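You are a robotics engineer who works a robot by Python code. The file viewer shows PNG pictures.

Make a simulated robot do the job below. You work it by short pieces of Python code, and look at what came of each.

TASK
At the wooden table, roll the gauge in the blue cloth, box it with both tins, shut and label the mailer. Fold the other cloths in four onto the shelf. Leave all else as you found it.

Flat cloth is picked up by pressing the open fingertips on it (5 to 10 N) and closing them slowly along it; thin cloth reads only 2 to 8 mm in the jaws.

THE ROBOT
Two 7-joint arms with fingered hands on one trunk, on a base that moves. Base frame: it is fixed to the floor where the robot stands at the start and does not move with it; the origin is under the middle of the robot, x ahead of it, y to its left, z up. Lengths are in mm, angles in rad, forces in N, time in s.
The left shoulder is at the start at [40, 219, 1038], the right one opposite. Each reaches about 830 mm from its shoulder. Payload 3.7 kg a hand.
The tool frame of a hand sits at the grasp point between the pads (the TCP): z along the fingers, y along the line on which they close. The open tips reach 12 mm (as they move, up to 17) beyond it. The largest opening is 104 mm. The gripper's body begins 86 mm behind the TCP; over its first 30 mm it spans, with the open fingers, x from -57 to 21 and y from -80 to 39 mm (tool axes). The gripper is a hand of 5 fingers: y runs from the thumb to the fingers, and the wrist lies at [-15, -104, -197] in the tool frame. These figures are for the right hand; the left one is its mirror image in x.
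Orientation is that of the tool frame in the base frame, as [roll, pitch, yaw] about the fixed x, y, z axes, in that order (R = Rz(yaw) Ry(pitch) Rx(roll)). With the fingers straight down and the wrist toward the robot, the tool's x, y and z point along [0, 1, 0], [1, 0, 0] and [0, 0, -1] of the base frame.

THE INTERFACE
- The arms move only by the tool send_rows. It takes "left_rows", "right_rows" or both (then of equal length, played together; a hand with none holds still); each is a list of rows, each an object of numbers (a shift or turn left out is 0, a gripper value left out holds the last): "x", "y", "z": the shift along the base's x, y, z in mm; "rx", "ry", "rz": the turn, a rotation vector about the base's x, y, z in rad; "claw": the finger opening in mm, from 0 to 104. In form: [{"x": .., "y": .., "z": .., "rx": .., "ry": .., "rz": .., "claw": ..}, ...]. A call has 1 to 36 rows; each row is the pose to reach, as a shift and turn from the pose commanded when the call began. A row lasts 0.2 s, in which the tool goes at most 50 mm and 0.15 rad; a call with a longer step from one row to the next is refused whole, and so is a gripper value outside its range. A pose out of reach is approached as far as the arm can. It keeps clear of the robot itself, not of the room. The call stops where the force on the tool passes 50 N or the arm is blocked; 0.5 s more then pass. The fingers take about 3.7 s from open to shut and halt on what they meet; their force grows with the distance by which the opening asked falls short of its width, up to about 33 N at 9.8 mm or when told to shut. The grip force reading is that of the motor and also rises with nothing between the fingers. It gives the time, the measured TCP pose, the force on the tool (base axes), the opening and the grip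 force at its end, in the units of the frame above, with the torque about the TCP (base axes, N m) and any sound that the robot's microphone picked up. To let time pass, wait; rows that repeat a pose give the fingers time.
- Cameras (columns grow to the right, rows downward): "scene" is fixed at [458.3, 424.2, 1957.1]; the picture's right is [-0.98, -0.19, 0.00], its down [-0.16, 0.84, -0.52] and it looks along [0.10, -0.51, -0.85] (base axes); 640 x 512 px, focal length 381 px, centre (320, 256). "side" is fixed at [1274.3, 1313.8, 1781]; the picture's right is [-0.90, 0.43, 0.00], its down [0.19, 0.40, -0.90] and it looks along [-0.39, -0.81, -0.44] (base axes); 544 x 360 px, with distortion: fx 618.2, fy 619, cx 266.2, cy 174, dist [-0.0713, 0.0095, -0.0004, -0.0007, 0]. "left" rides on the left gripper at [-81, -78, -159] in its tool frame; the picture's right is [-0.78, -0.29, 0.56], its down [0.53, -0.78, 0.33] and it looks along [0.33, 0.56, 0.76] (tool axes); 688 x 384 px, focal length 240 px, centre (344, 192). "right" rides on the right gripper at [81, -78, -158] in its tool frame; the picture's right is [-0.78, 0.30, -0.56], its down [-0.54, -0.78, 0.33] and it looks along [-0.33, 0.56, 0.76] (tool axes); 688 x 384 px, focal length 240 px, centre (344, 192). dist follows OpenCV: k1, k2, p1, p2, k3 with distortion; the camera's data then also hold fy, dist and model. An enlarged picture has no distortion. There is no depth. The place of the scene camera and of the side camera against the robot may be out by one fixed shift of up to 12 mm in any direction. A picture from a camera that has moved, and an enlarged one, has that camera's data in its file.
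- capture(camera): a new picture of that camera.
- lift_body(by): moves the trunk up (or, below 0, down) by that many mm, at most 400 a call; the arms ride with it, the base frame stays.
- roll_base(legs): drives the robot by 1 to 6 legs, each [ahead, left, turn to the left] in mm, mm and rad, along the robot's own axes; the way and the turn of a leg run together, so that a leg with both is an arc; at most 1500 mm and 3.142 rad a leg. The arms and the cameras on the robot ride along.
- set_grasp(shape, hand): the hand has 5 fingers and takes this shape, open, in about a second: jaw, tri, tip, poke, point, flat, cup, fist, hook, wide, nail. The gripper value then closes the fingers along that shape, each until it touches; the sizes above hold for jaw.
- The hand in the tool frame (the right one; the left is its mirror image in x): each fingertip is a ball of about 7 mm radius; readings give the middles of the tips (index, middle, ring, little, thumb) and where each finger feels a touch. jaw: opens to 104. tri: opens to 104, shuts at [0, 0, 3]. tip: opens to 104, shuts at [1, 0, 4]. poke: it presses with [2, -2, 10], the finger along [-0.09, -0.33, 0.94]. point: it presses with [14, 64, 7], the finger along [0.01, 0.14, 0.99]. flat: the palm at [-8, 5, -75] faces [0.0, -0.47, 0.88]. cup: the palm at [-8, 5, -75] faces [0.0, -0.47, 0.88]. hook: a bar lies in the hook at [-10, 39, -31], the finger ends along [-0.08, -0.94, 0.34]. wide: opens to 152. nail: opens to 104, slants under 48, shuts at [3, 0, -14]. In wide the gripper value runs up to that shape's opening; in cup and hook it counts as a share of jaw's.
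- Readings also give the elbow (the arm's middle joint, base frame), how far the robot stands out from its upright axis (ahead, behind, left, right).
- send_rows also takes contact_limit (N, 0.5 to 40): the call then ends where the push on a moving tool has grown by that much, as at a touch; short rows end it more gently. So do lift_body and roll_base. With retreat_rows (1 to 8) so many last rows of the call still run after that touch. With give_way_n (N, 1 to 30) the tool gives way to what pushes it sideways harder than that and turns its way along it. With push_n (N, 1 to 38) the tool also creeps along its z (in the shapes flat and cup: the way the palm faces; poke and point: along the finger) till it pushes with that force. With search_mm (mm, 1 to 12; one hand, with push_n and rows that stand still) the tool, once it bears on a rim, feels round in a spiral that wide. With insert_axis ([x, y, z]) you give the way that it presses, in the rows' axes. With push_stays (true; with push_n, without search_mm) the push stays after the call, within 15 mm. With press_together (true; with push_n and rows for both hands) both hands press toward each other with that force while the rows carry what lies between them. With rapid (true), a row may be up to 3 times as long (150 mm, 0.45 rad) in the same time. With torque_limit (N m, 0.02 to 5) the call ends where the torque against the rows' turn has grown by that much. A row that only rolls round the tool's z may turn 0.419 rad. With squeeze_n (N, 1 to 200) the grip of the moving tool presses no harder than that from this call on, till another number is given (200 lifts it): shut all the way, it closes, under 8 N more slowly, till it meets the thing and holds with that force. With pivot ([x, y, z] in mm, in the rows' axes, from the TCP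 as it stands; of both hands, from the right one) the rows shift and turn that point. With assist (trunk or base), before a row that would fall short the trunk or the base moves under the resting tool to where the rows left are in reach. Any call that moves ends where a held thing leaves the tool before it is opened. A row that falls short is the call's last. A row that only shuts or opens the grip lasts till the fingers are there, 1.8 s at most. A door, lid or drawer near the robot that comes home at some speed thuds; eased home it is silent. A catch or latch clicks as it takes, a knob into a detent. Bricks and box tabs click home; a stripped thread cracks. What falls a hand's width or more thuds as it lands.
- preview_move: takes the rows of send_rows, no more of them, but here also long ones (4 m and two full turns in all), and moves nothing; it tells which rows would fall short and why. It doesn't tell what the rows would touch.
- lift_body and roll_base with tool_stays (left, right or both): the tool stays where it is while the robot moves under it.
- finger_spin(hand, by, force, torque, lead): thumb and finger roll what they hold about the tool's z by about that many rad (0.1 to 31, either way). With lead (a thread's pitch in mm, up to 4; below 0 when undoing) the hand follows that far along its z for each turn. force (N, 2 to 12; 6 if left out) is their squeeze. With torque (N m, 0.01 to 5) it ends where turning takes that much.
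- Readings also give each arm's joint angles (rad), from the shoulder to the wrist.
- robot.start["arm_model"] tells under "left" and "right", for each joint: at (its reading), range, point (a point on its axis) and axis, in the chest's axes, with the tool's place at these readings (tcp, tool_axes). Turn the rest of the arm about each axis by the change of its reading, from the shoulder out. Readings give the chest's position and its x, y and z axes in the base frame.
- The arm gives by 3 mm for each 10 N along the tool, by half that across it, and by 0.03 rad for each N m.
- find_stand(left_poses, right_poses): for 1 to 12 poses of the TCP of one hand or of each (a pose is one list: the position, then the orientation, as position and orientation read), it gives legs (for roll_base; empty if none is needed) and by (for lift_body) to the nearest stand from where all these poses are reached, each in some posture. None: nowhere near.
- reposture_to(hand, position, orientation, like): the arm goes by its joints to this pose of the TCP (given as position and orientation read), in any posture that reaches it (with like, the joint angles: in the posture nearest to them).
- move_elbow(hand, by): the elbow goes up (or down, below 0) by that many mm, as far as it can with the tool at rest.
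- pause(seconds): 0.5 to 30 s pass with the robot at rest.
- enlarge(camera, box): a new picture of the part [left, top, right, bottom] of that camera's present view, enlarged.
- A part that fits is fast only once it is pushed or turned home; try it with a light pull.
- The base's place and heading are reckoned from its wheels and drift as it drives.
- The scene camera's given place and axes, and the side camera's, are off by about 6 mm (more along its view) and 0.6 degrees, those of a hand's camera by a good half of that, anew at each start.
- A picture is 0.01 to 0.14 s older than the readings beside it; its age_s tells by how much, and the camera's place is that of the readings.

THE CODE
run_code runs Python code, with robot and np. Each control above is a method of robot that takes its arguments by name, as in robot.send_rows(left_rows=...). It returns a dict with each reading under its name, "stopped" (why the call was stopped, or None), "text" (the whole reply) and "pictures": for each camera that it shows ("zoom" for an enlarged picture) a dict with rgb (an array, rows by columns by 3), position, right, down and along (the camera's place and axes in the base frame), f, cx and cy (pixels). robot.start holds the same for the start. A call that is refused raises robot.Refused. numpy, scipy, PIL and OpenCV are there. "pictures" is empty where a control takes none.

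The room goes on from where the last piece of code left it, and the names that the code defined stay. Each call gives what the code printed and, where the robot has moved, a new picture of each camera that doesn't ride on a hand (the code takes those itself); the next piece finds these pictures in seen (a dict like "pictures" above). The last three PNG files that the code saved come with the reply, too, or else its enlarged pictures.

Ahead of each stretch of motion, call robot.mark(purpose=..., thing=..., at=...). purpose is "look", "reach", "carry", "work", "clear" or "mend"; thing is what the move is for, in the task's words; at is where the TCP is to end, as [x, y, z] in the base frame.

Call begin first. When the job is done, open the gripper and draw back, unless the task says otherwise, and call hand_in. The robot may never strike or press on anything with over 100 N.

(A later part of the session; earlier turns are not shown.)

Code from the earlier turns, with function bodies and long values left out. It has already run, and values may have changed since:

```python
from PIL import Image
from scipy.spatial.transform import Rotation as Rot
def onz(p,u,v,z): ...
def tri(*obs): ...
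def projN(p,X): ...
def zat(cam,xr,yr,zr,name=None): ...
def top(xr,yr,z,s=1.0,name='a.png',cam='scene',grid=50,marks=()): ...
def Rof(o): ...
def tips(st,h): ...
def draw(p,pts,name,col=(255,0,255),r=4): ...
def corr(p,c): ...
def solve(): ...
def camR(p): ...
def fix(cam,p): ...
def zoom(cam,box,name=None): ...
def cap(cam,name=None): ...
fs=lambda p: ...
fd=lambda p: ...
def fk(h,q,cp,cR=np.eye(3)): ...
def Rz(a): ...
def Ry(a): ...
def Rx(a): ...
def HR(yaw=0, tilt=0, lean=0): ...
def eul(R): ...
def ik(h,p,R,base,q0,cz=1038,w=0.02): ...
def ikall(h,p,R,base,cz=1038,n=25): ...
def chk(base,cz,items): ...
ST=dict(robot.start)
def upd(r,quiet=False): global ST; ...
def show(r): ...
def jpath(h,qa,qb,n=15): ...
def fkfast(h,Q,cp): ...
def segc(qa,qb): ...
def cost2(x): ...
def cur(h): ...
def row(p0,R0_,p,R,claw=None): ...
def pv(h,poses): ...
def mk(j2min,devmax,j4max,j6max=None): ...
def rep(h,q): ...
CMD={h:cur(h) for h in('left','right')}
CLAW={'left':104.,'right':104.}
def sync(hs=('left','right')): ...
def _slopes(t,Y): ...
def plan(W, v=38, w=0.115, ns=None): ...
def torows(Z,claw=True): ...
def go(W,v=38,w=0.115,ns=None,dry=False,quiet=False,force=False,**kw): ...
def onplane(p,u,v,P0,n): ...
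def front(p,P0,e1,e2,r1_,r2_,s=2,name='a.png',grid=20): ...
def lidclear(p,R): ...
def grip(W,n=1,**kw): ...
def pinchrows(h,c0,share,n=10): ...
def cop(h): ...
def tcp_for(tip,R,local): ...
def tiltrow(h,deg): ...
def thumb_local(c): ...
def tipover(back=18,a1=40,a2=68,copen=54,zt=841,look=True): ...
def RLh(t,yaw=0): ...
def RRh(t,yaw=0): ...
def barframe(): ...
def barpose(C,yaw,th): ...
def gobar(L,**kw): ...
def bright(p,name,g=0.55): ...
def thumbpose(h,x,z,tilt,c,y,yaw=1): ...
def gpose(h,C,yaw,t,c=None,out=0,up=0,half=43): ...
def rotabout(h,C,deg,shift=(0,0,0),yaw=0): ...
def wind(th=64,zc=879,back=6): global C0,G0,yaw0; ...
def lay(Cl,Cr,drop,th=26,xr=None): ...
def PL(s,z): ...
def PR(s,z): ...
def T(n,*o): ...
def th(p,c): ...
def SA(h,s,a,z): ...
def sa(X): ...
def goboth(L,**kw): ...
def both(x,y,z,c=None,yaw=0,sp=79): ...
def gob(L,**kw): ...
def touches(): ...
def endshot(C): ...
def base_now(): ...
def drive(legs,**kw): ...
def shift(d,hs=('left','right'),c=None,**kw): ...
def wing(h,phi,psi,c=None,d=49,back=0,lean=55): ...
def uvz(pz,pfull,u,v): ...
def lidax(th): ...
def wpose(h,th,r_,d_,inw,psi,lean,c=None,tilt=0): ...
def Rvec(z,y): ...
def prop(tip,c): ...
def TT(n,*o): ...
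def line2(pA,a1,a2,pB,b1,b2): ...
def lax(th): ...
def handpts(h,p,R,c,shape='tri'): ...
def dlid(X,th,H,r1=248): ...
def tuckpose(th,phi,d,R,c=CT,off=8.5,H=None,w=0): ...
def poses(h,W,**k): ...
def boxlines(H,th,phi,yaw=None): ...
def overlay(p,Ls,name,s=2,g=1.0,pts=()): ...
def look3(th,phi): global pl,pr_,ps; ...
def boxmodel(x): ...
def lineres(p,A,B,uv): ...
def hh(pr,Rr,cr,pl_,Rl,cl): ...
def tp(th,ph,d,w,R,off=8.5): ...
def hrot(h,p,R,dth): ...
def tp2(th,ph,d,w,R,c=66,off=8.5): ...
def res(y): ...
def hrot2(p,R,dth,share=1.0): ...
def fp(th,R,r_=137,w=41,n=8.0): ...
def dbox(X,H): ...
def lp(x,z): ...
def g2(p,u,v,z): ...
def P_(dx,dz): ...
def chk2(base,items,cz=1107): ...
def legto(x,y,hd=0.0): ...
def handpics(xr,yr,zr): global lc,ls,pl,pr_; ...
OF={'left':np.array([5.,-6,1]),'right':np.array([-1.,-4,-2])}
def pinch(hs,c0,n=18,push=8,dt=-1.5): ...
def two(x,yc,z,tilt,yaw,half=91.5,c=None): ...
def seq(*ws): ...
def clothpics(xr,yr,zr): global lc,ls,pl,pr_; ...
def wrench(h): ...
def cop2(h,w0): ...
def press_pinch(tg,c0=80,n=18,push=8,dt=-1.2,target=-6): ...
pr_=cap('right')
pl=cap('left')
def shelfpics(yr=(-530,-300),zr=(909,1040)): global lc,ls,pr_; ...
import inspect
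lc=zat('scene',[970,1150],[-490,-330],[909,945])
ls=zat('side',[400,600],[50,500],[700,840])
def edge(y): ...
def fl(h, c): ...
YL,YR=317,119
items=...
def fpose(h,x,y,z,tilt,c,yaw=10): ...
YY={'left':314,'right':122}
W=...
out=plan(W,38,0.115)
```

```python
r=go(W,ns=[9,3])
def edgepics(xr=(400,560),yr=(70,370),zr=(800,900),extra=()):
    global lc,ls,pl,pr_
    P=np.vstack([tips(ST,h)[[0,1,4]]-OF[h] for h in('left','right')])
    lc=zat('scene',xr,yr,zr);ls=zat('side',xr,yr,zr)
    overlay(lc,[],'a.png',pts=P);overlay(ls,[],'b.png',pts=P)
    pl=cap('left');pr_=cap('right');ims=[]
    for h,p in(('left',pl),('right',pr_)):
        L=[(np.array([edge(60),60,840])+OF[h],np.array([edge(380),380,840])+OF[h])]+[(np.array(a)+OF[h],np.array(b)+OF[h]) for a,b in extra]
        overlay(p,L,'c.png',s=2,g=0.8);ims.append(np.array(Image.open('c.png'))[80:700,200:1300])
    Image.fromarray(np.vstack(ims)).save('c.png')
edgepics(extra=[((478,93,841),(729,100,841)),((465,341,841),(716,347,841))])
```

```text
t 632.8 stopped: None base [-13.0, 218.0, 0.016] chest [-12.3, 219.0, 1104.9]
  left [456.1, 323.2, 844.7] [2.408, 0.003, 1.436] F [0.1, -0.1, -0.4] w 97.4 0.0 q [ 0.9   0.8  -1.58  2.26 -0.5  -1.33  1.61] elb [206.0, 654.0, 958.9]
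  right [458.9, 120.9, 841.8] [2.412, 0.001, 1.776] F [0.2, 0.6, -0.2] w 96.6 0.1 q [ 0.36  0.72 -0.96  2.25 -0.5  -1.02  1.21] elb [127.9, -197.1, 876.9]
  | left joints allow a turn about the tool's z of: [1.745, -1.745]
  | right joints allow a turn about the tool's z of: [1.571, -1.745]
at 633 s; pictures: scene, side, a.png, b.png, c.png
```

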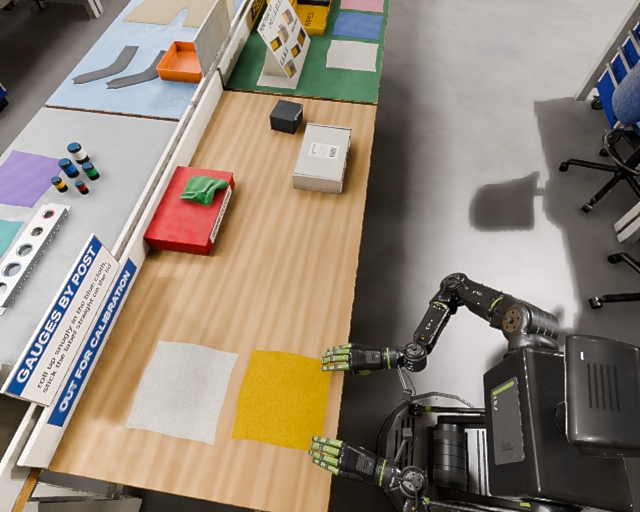

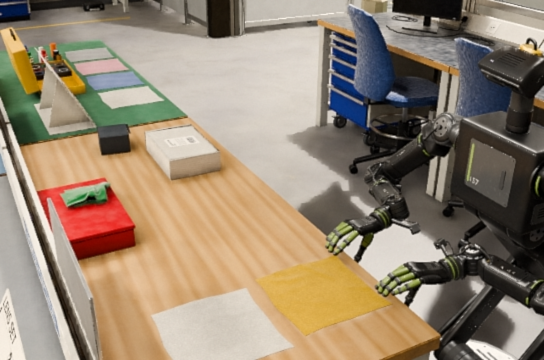

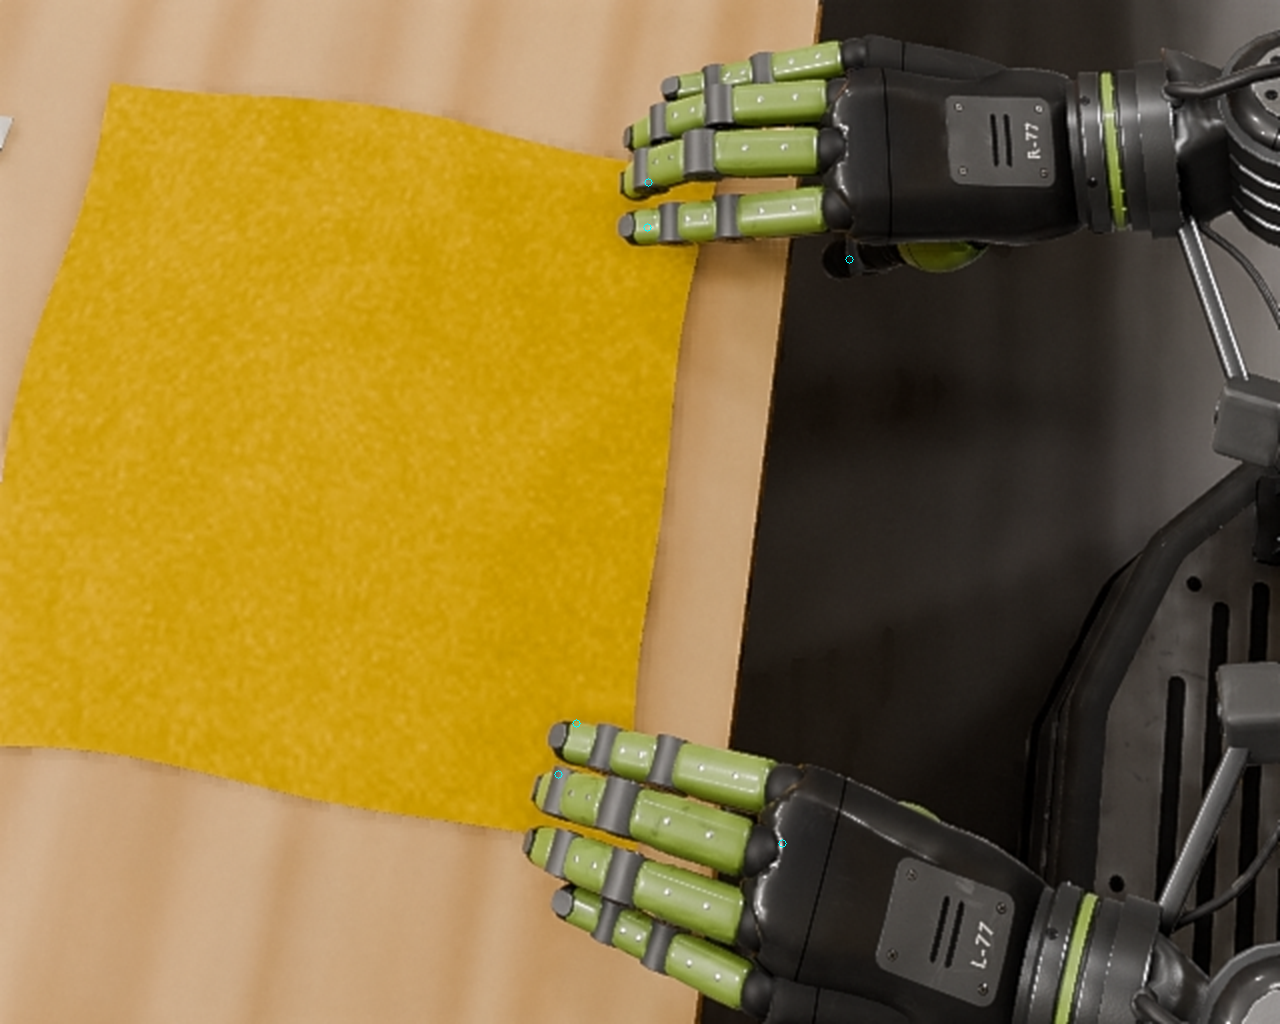

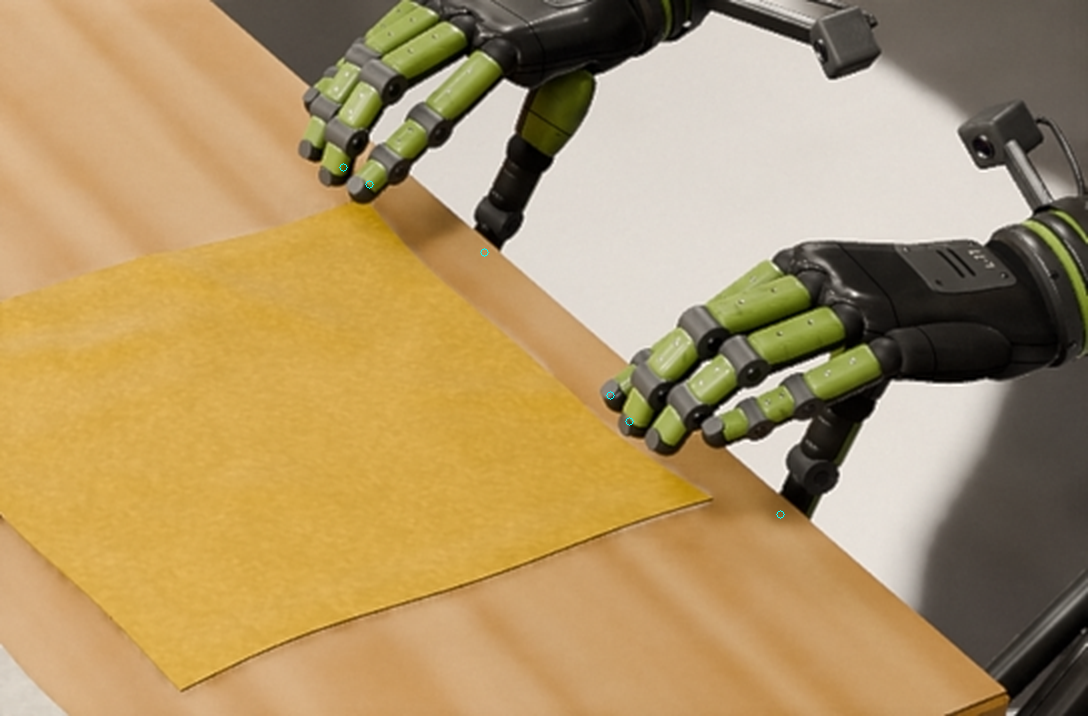

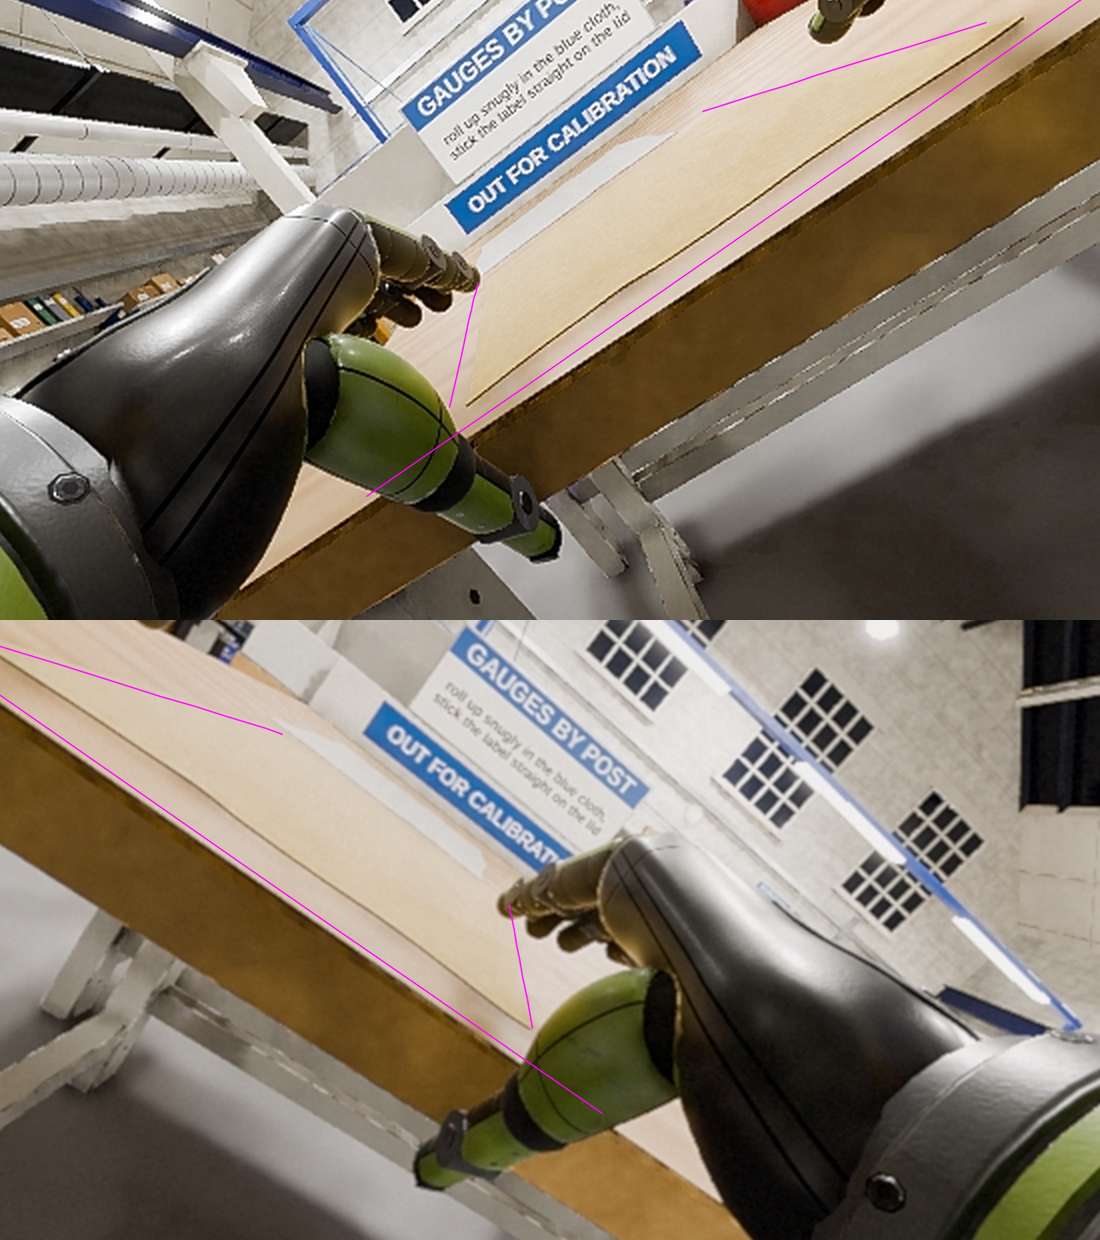

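```python
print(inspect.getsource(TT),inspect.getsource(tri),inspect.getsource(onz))
def ray(p,u,v):
    d=p['along']+p['right']*(u-p['cx'])/p['f']+p['down']*(v-p['cy'])/p['f'];return np.array(p['position'],float),d/np.linalg.norm(d)
def tri2(*obs):
    A=np.zeros((3,3));b=np.zeros(3)
    for p,u,v in obs:
        o,d=ray(p,u/2,v/2);M=np.eye(3)-np.outer(d,d);A+=M;b+=M@o
    X=np.linalg.solve(A,b);return X,[round(float(np.linalg.norm(np.cross(X-ray(p,u/2,v/2)[0],ray(p,u/2,v/2)[1]))),1) for p,u,v in obs]
for h,a,b in(('right',(634,228),(362,188)),('left',(564,737),(614,393))):
    X,e=tri2((lc,*a),(ls,*b));print(h,X,e,'OF',tips(ST,h)[0]-X)
print('R thumb',tips(ST,'right')[4],'L',tips(ST,'left')[4])
```

```text
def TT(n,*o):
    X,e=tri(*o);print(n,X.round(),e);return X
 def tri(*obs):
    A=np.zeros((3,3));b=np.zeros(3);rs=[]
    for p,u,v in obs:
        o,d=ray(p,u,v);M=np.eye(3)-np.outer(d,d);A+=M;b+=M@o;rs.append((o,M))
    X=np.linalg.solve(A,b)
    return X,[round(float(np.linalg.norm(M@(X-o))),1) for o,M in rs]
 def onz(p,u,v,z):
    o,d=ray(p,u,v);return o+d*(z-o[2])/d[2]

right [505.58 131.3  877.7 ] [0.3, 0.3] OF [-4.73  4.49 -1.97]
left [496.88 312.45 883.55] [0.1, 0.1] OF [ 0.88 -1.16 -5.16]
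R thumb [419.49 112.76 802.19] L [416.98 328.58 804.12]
at 633 s; pictures: none, as the robot has not moved
```

```python
OF['right']=np.array([-4.5,4.5,-2]);OF['left']=np.array([1.,-1,-3])
YY={'left':313,'right':122}
F0={h:np.array(ST[h+'_contact_force']) for h in YY}
W={h:[fpose(h,edge(YY[h])+58,YY[h],856,-42,96),fpose(h,edge(YY[h])+58,YY[h],845,-42,96)] for h in YY}
r=go(W,ns=[4,7],contact_limit=2.5)
for h in YY: print(h,(tips(ST,h)-OF[h]).round(1)[[0,1,2,4]],np.array(ST[h+'_contact_force'])-F0[h])
```

```text
t 635.9 stopped: stopped in row 11 (right hand): the force on the tool changed by as much as was asked; the commanded pose now lies on the row's line, as far along as the tool got base [-13.0, 218.0, 0.014] chest [-12.7, 219.0, 1104.9]
  left [453.8, 316.0, 810.6] [2.407, 0.001, 1.435] F [0.1, -0.3, 0.1] w 96.6 0.1 q [ 0.83  0.76 -1.6   2.17 -0.6  -1.31  1.66] elb [200.9, 644.9, 940.1]
  right [455.4, 119.5, 812.8] [2.403, 0.001, 1.777] F [0.0, 0.7, 1.7] w 97.2 0.0 q [ 0.29  0.72 -0.96  2.18 -0.61 -0.95  1.28] elb [112.1, -194.8, 869.2]
  | left joints allow a turn about the tool's z of: [1.92, -1.92]
  | right joints allow a turn about the tool's z of: [1.571, -1.745]
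  | stopped in row 11 (right hand): the force on the tool changed by as much as was asked; the commanded pose now lies on the row's line, as far along as the tool got
left [[494.4 305.  847.3]
 [497.7 321.7 847.5]
 [497.9 339.2 850.2]
 [413.7 322.5 773. ]] [ 0.  -0.2  0.5]
right [[501.5 129.9 849.1]
 [505.6 113.1 849.5]
 [505.9  96.2 852. ]
 [420.8 106.9 774.8]] [-0.2  0.1  1.9]
at 636 s; pictures: scene, side
```

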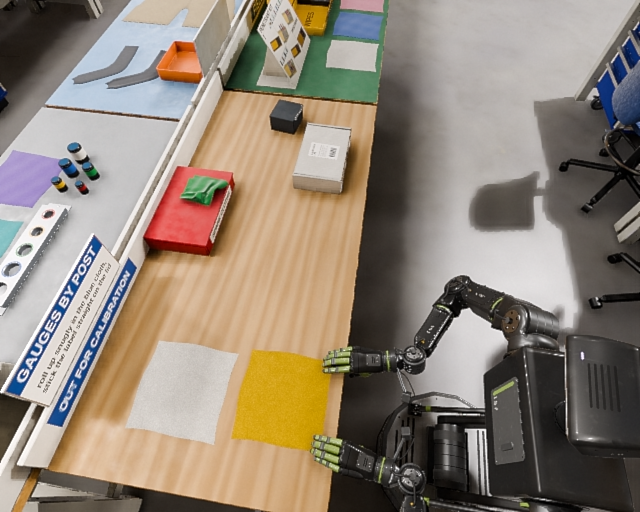

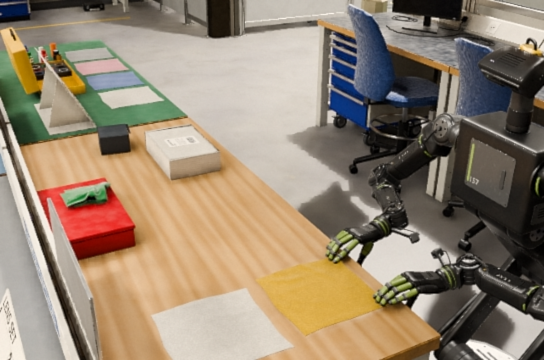

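```python
robot.mark(purpose="work",thing="yellow cloth",at=[402,118,812])
def rel(h,d,c=None): return (CMD[h][0]+np.array(d,float),CMD[h][1],c)
W={'left':[rel('left',(0,0,-2.5)),rel('left',(-20,-0.7,-2.5))],'right':[rel('right',(0,0,-0.8)),rel('right',(-20,-0.7,-0.8))]}
r=go(W,ns=[1,3])
for h in YY: print(h,(tips(ST,h)-OF[h]).round(1)[[0,1,2,4]],np.array(ST[h+'_contact_force'])-F0[h])
edgepics(xr=(400,740),zr=(830,880))
```

```text
t 637.2 stopped: None base [-12.9, 218.0, 0.016] chest [-13.2, 218.8, 1104.8]
  left [433.7, 315.6, 809.5] [2.403, 0.001, 1.435] F [0.0, 0.1, 2.4] w 95.8 0.0 q [ 0.78  0.77 -1.62  2.22 -0.65 -1.35  1.65] elb [193.1, 647.1, 934.0]
  right [435.6, 119.3, 812.5] [2.402, 0.0, 1.777] F [0.3, 0.2, 3.4] w 96.3 0.0 q [ 0.23  0.73 -0.97  2.23 -0.66 -0.97  1.28] elb [98.0, -198.1, 867.0]
  | left joints allow a turn about the tool's z of: [1.92, -1.92]
  | right joints allow a turn about the tool's z of: [1.571, -1.92]
left [[474.2 304.6 846.4]
 [477.5 321.3 846.6]
 [477.7 338.8 849.2]
 [393.8 322.1 771.7]] [-0.1  0.2  2.8]
right [[481.7 129.6 848.9]
 [484.9 112.7 849.2]
 [486.1  95.9 851.8]
 [401.1 106.7 774.5]] [ 0.1 -0.4  3.6]
at 637 s; pictures: scene, side, a.png, b.png, c.png
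```

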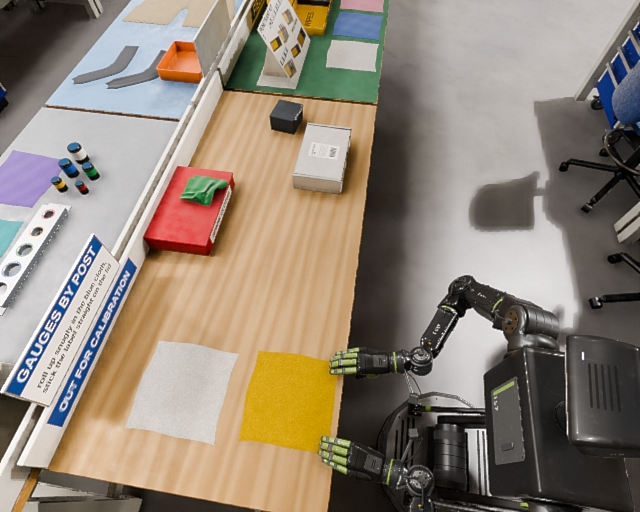

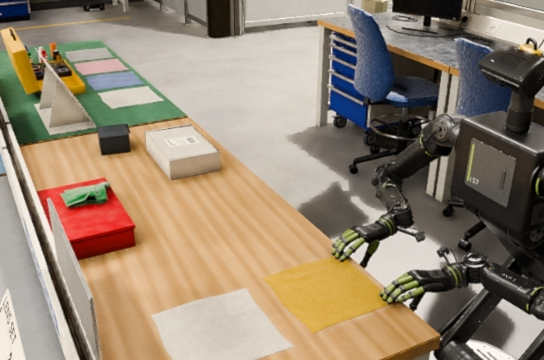

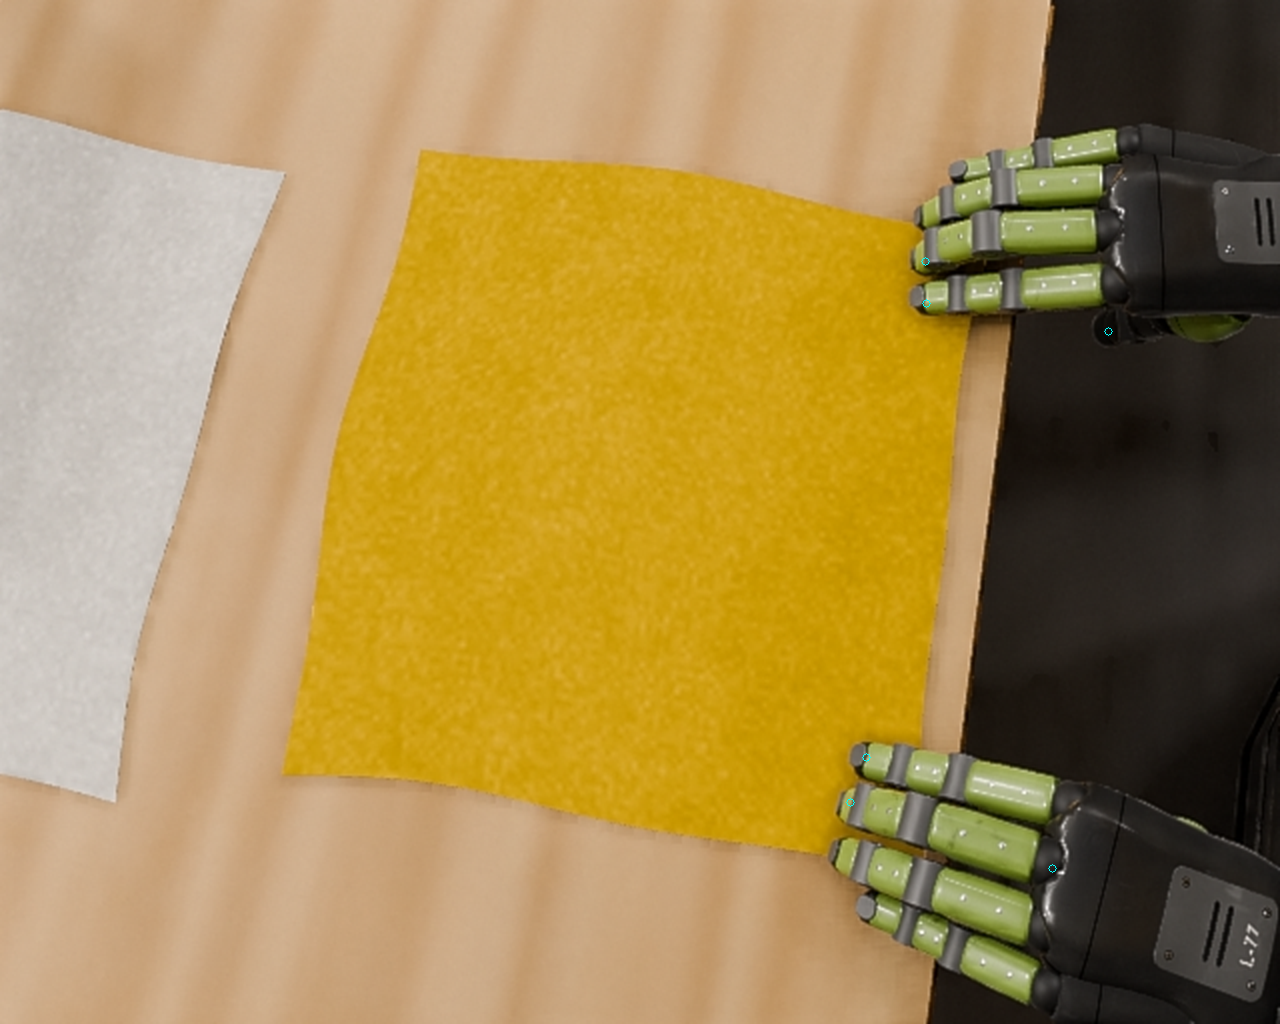

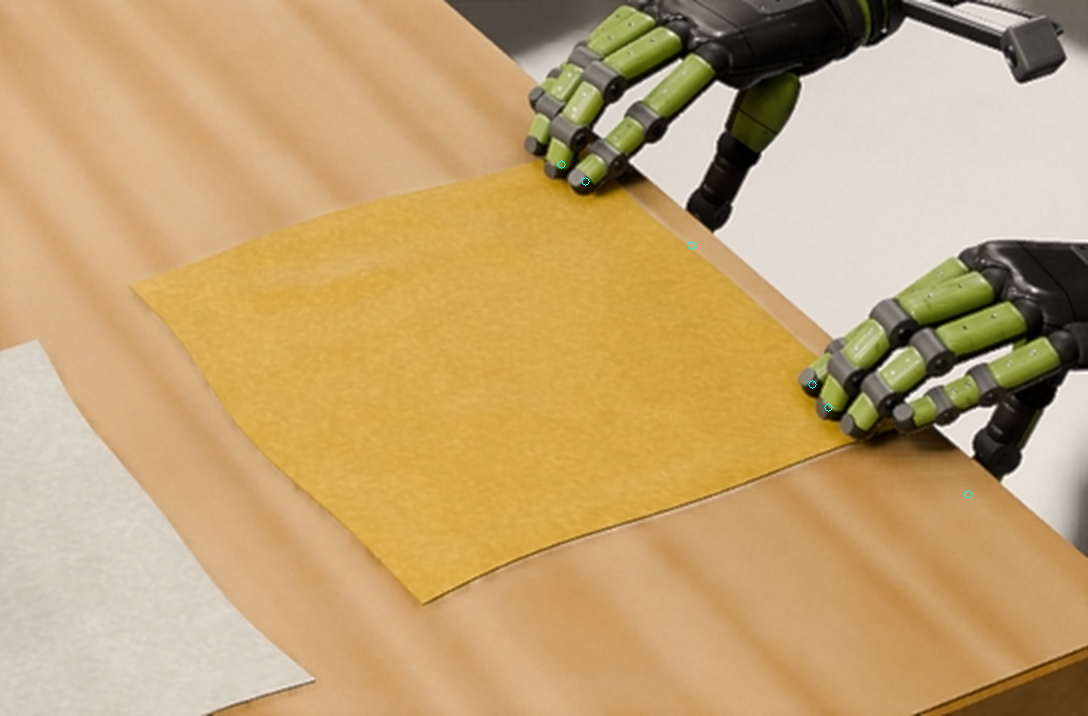

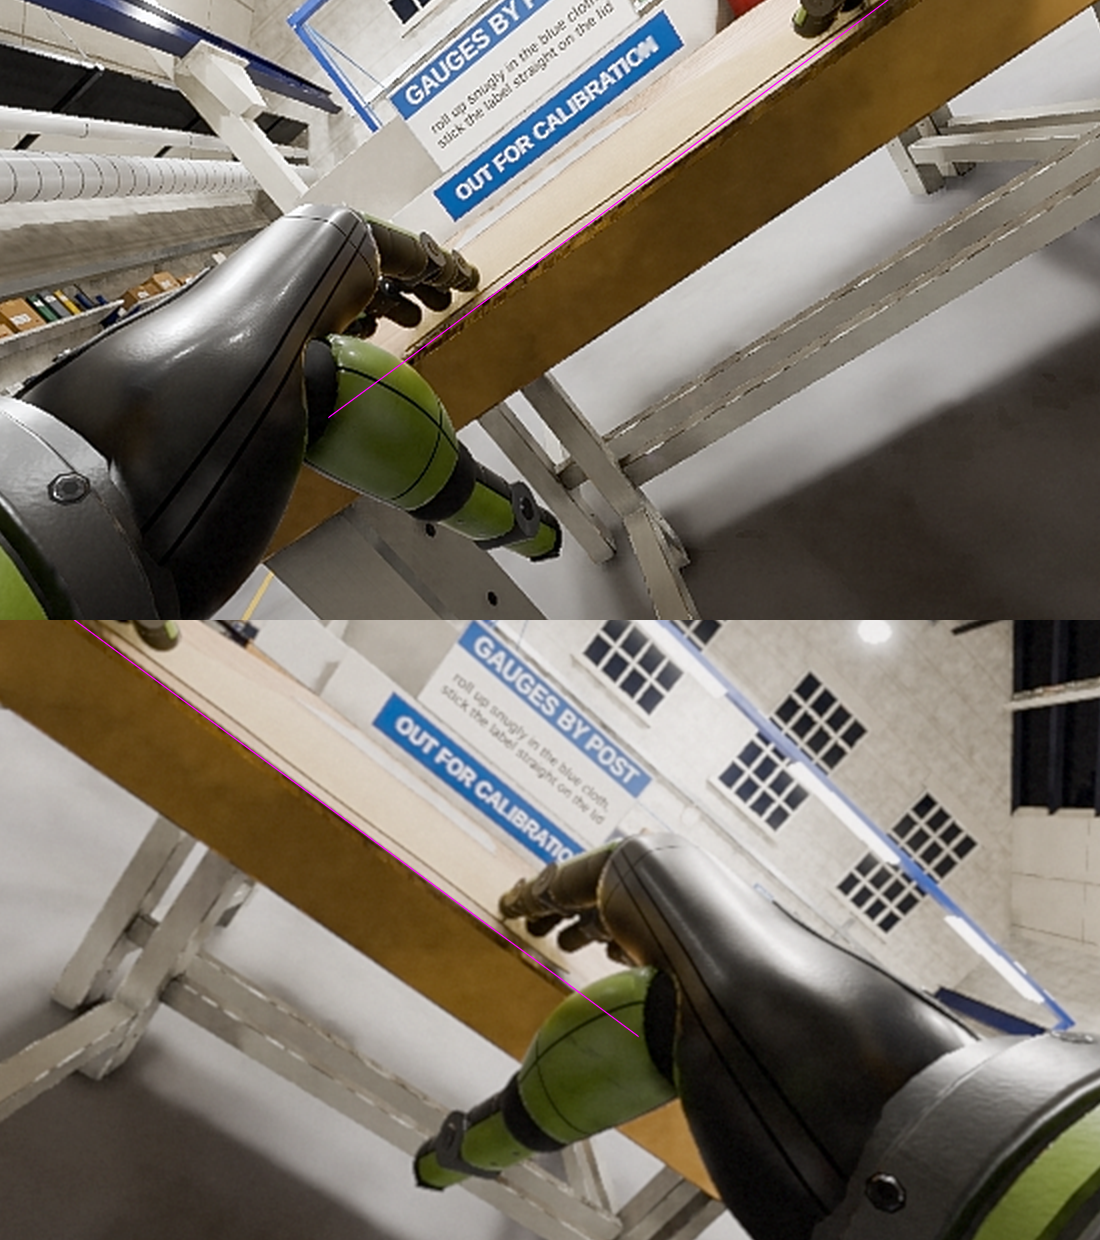

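```python
def ftc(h): return CMD[h][0]+CMD[h][1]@fl(h,CLAW[h])
def fp2(h,ft,tilt,c,yaw=10):
    s=1 if h=='right' else -1;R=HR(s*yaw+2,tilt,0);return (tcp_for(ft,R,fl(h,c)),R,c)
FT={h:ftc(h) for h in YY};print(FT)
W={h:[fp2(h,FT[h]+np.array([-37,-1.3,0]),-47,56)] for h in YY}
r=go(W,ns=[9])
for h in YY: print(h,(tips(ST,h)-OF[h]).round(1)[[0,1,2,4]],np.array(ST[h+'_contact_force'])-F0[h])
edgepics(xr=(400,700),zr=(830,880))
```

```text
{'left': array([477.05, 311.95, 842.5 ]), 'right': array([478.16, 125.23, 846.58])}
t 639.5 stopped: None base [-12.9, 218.0, 0.016] chest [-13.1, 218.9, 1104.8]
  left [412.8, 312.6, 819.8] [2.325, 0.001, 1.427] F [0.6, -0.1, 1.2] w 59.4 0.0 q [ 0.73  0.78 -1.64  2.26 -0.8  -1.39  1.66] elb [182.1, 648.1, 924.9]
  right [414.2, 120.9, 823.4] [2.328, -0.001, 1.78] F [0.4, 0.3, 1.5] w 62.4 0.0 q [ 0.15  0.74 -0.97  2.28 -0.82 -0.96  1.34] elb [77.0, -200.9, 864.0]
  | left joints allow a turn about the tool's z of: [1.92, -1.92]
  | right joints allow a turn about the tool's z of: [1.571, -2.094]
left [[441.2 303.1 849.9]
 [440.7 319.9 846.9]
 [440.1 337.7 848. ]
 [390.9 317.4 796.1]] [0.5 0.  1.6]
right [[453.6 130.2 857.7]
 [448.5 111.2 849.2]
 [450.7  94.3 852.9]
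 [400.5 112.5 800.3]] [ 0.2 -0.3  1.7]
at 640 s; pictures: scene, side, a.png, b.png, c.png
```

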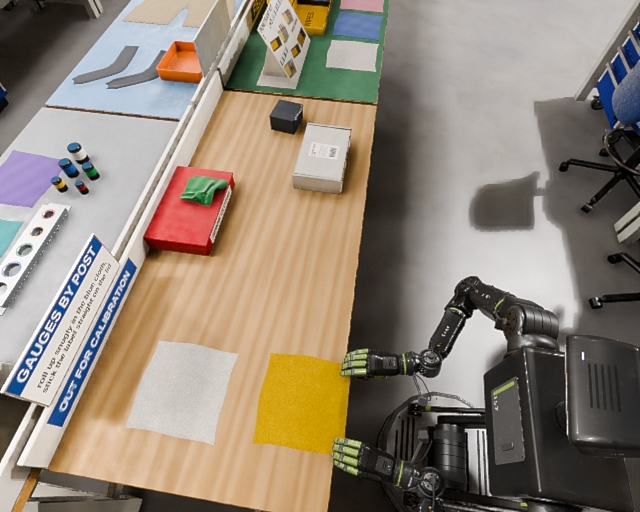

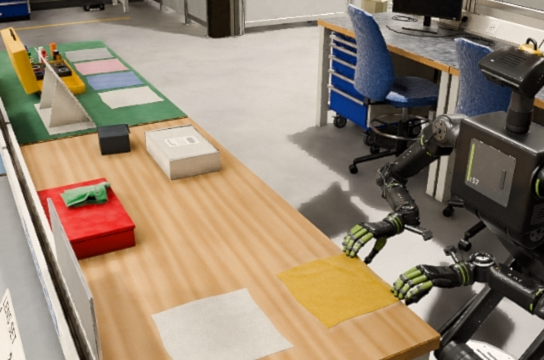

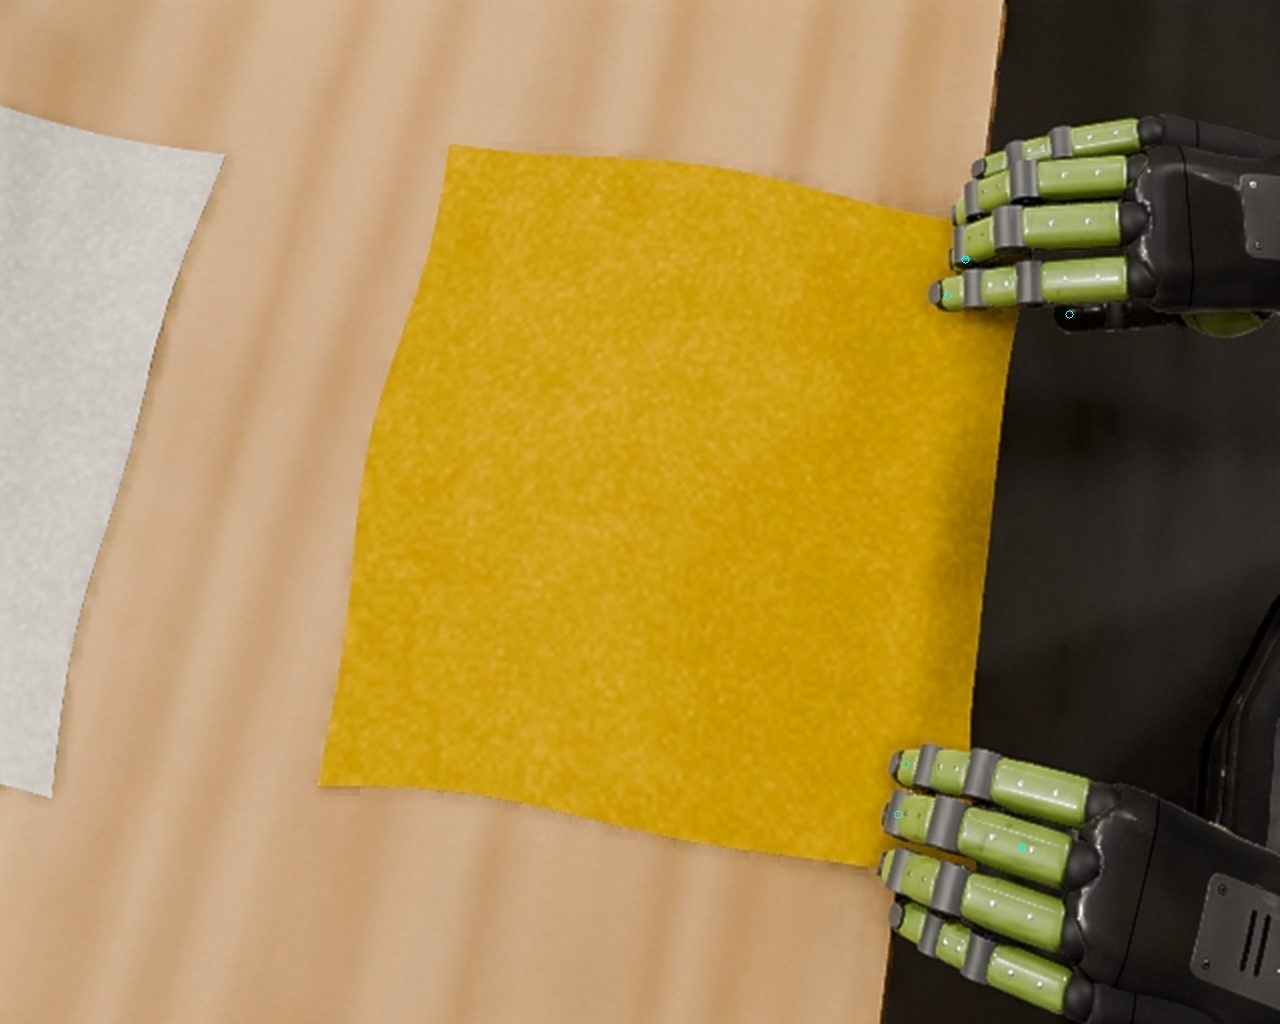

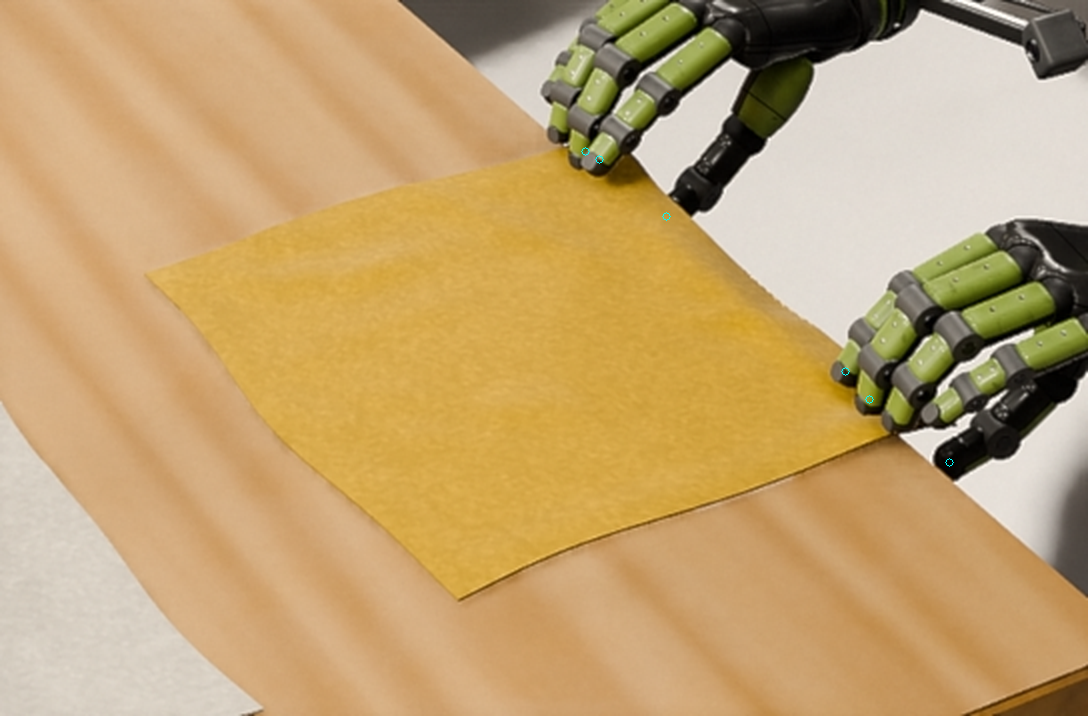

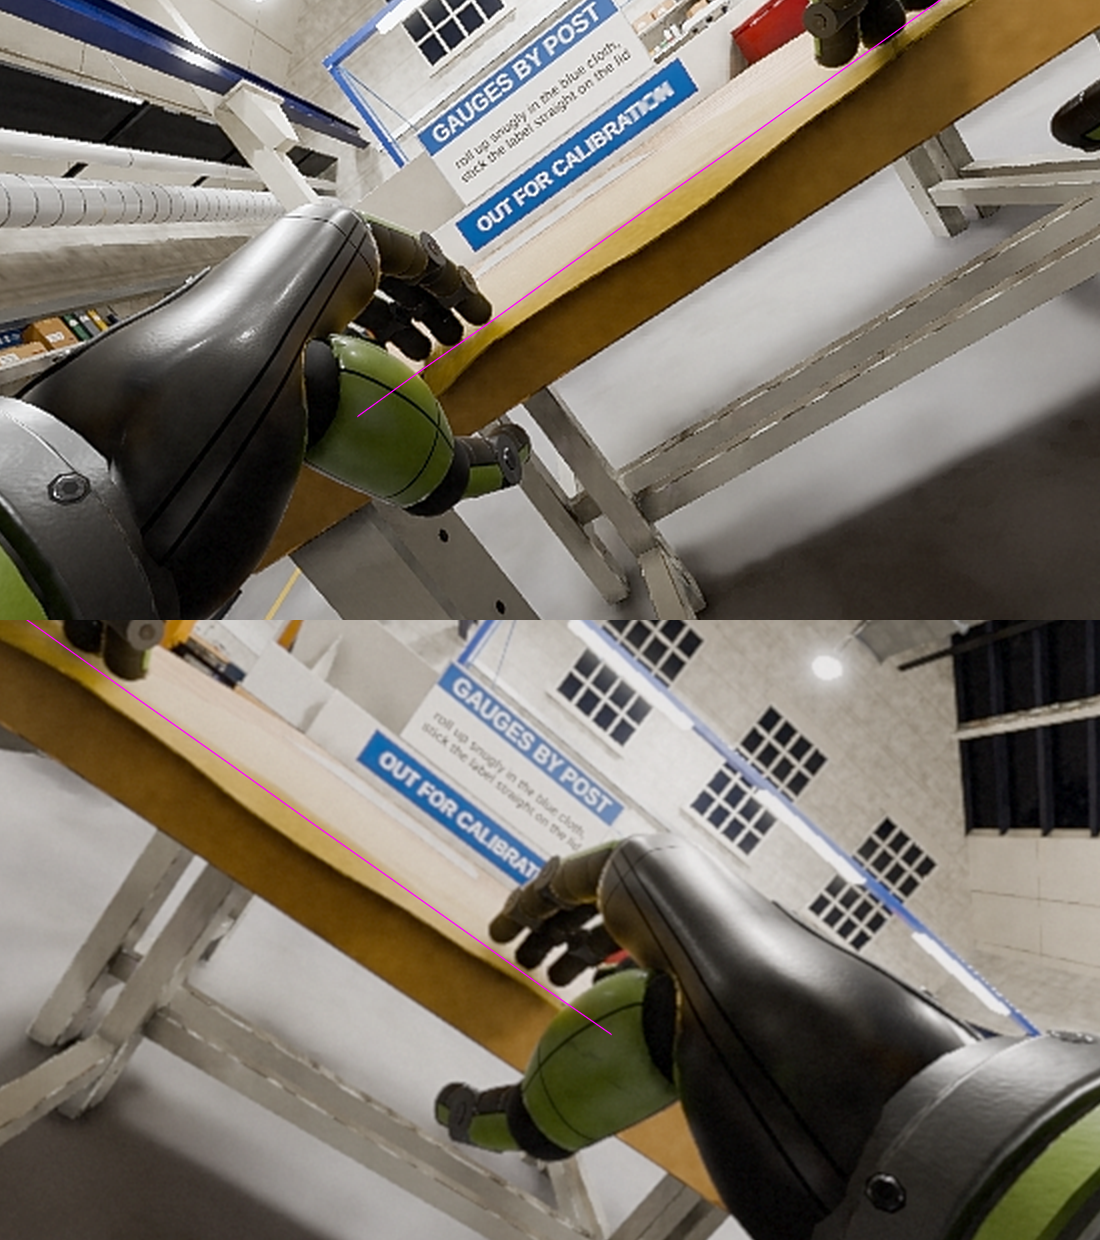

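```python
robot.mark(purpose="reach",thing="yellow cloth",at=[432,122,842])
FT={'left':np.array([edge(313)-3,312,848.5])+OF['left'],'right':np.array([edge(122)-3,121,851])+OF['right']}
W={h:[fp2(h,FT[h],-48,50),fp2(h,FT[h],-50,3)] for h in YY}
for h in W: W[h].append((W[h][-1][0],W[h][-1][1],0))
r=go(W,ns=[2,10,2])
for h in YY: print(h,(tips(ST,h)-OF[h]).round(1)[[0,1,2,4]],np.array(ST[h+'_contact_force'])-F0[h])
edgepics(xr=(400,700),zr=(830,880))
```

```text
t 644.0 stopped: stopped in row 13 (right hand): the held thing left the tool; the commanded pose is now the measured one base [-13.0, 218.0, 0.014] chest [-13.2, 219.0, 1104.9]
  left [426.7, 310.3, 841.5] [2.269, 0.001, 1.428] F [0.1, -0.2, -0.3] w 0.0 32.9 q [ 0.77  0.77 -1.64  2.26 -0.81 -1.39  1.66] elb [191.0, 646.2, 931.1]
  right [427.4, 126.7, 845.1] [2.276, 0.004, 1.78] F [-1.2, 0.6, 1.6] w 0.0 32.5 q [ 0.2   0.72 -0.97  2.28 -0.82 -0.97  1.33] elb [90.0, -196.1, 862.9]
  | left joints allow a turn about the tool's z of: [2.094, -1.92]
  | right joints allow a turn about the tool's z of: [1.571, -2.094]
  | stopped in row 13 (right hand): the held thing left the tool; the commanded pose is now the measured one
left [[428.5 303.6 843.4]
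 [430.7 321.7 842.4]
 [429.8 339.7 843.7]
 [428.3 313.5 843.3]] [ 0.  -0.1  0.1]
right [[436.2 130.5 847.5]
 [439.3 112.2 846.8]
 [437.2  94.6 846.9]
 [432.9 121.6 846.2]] [-1.4  0.   1.8]
at 645 s; pictures: scene, side, a.png, b.png, c.png
```

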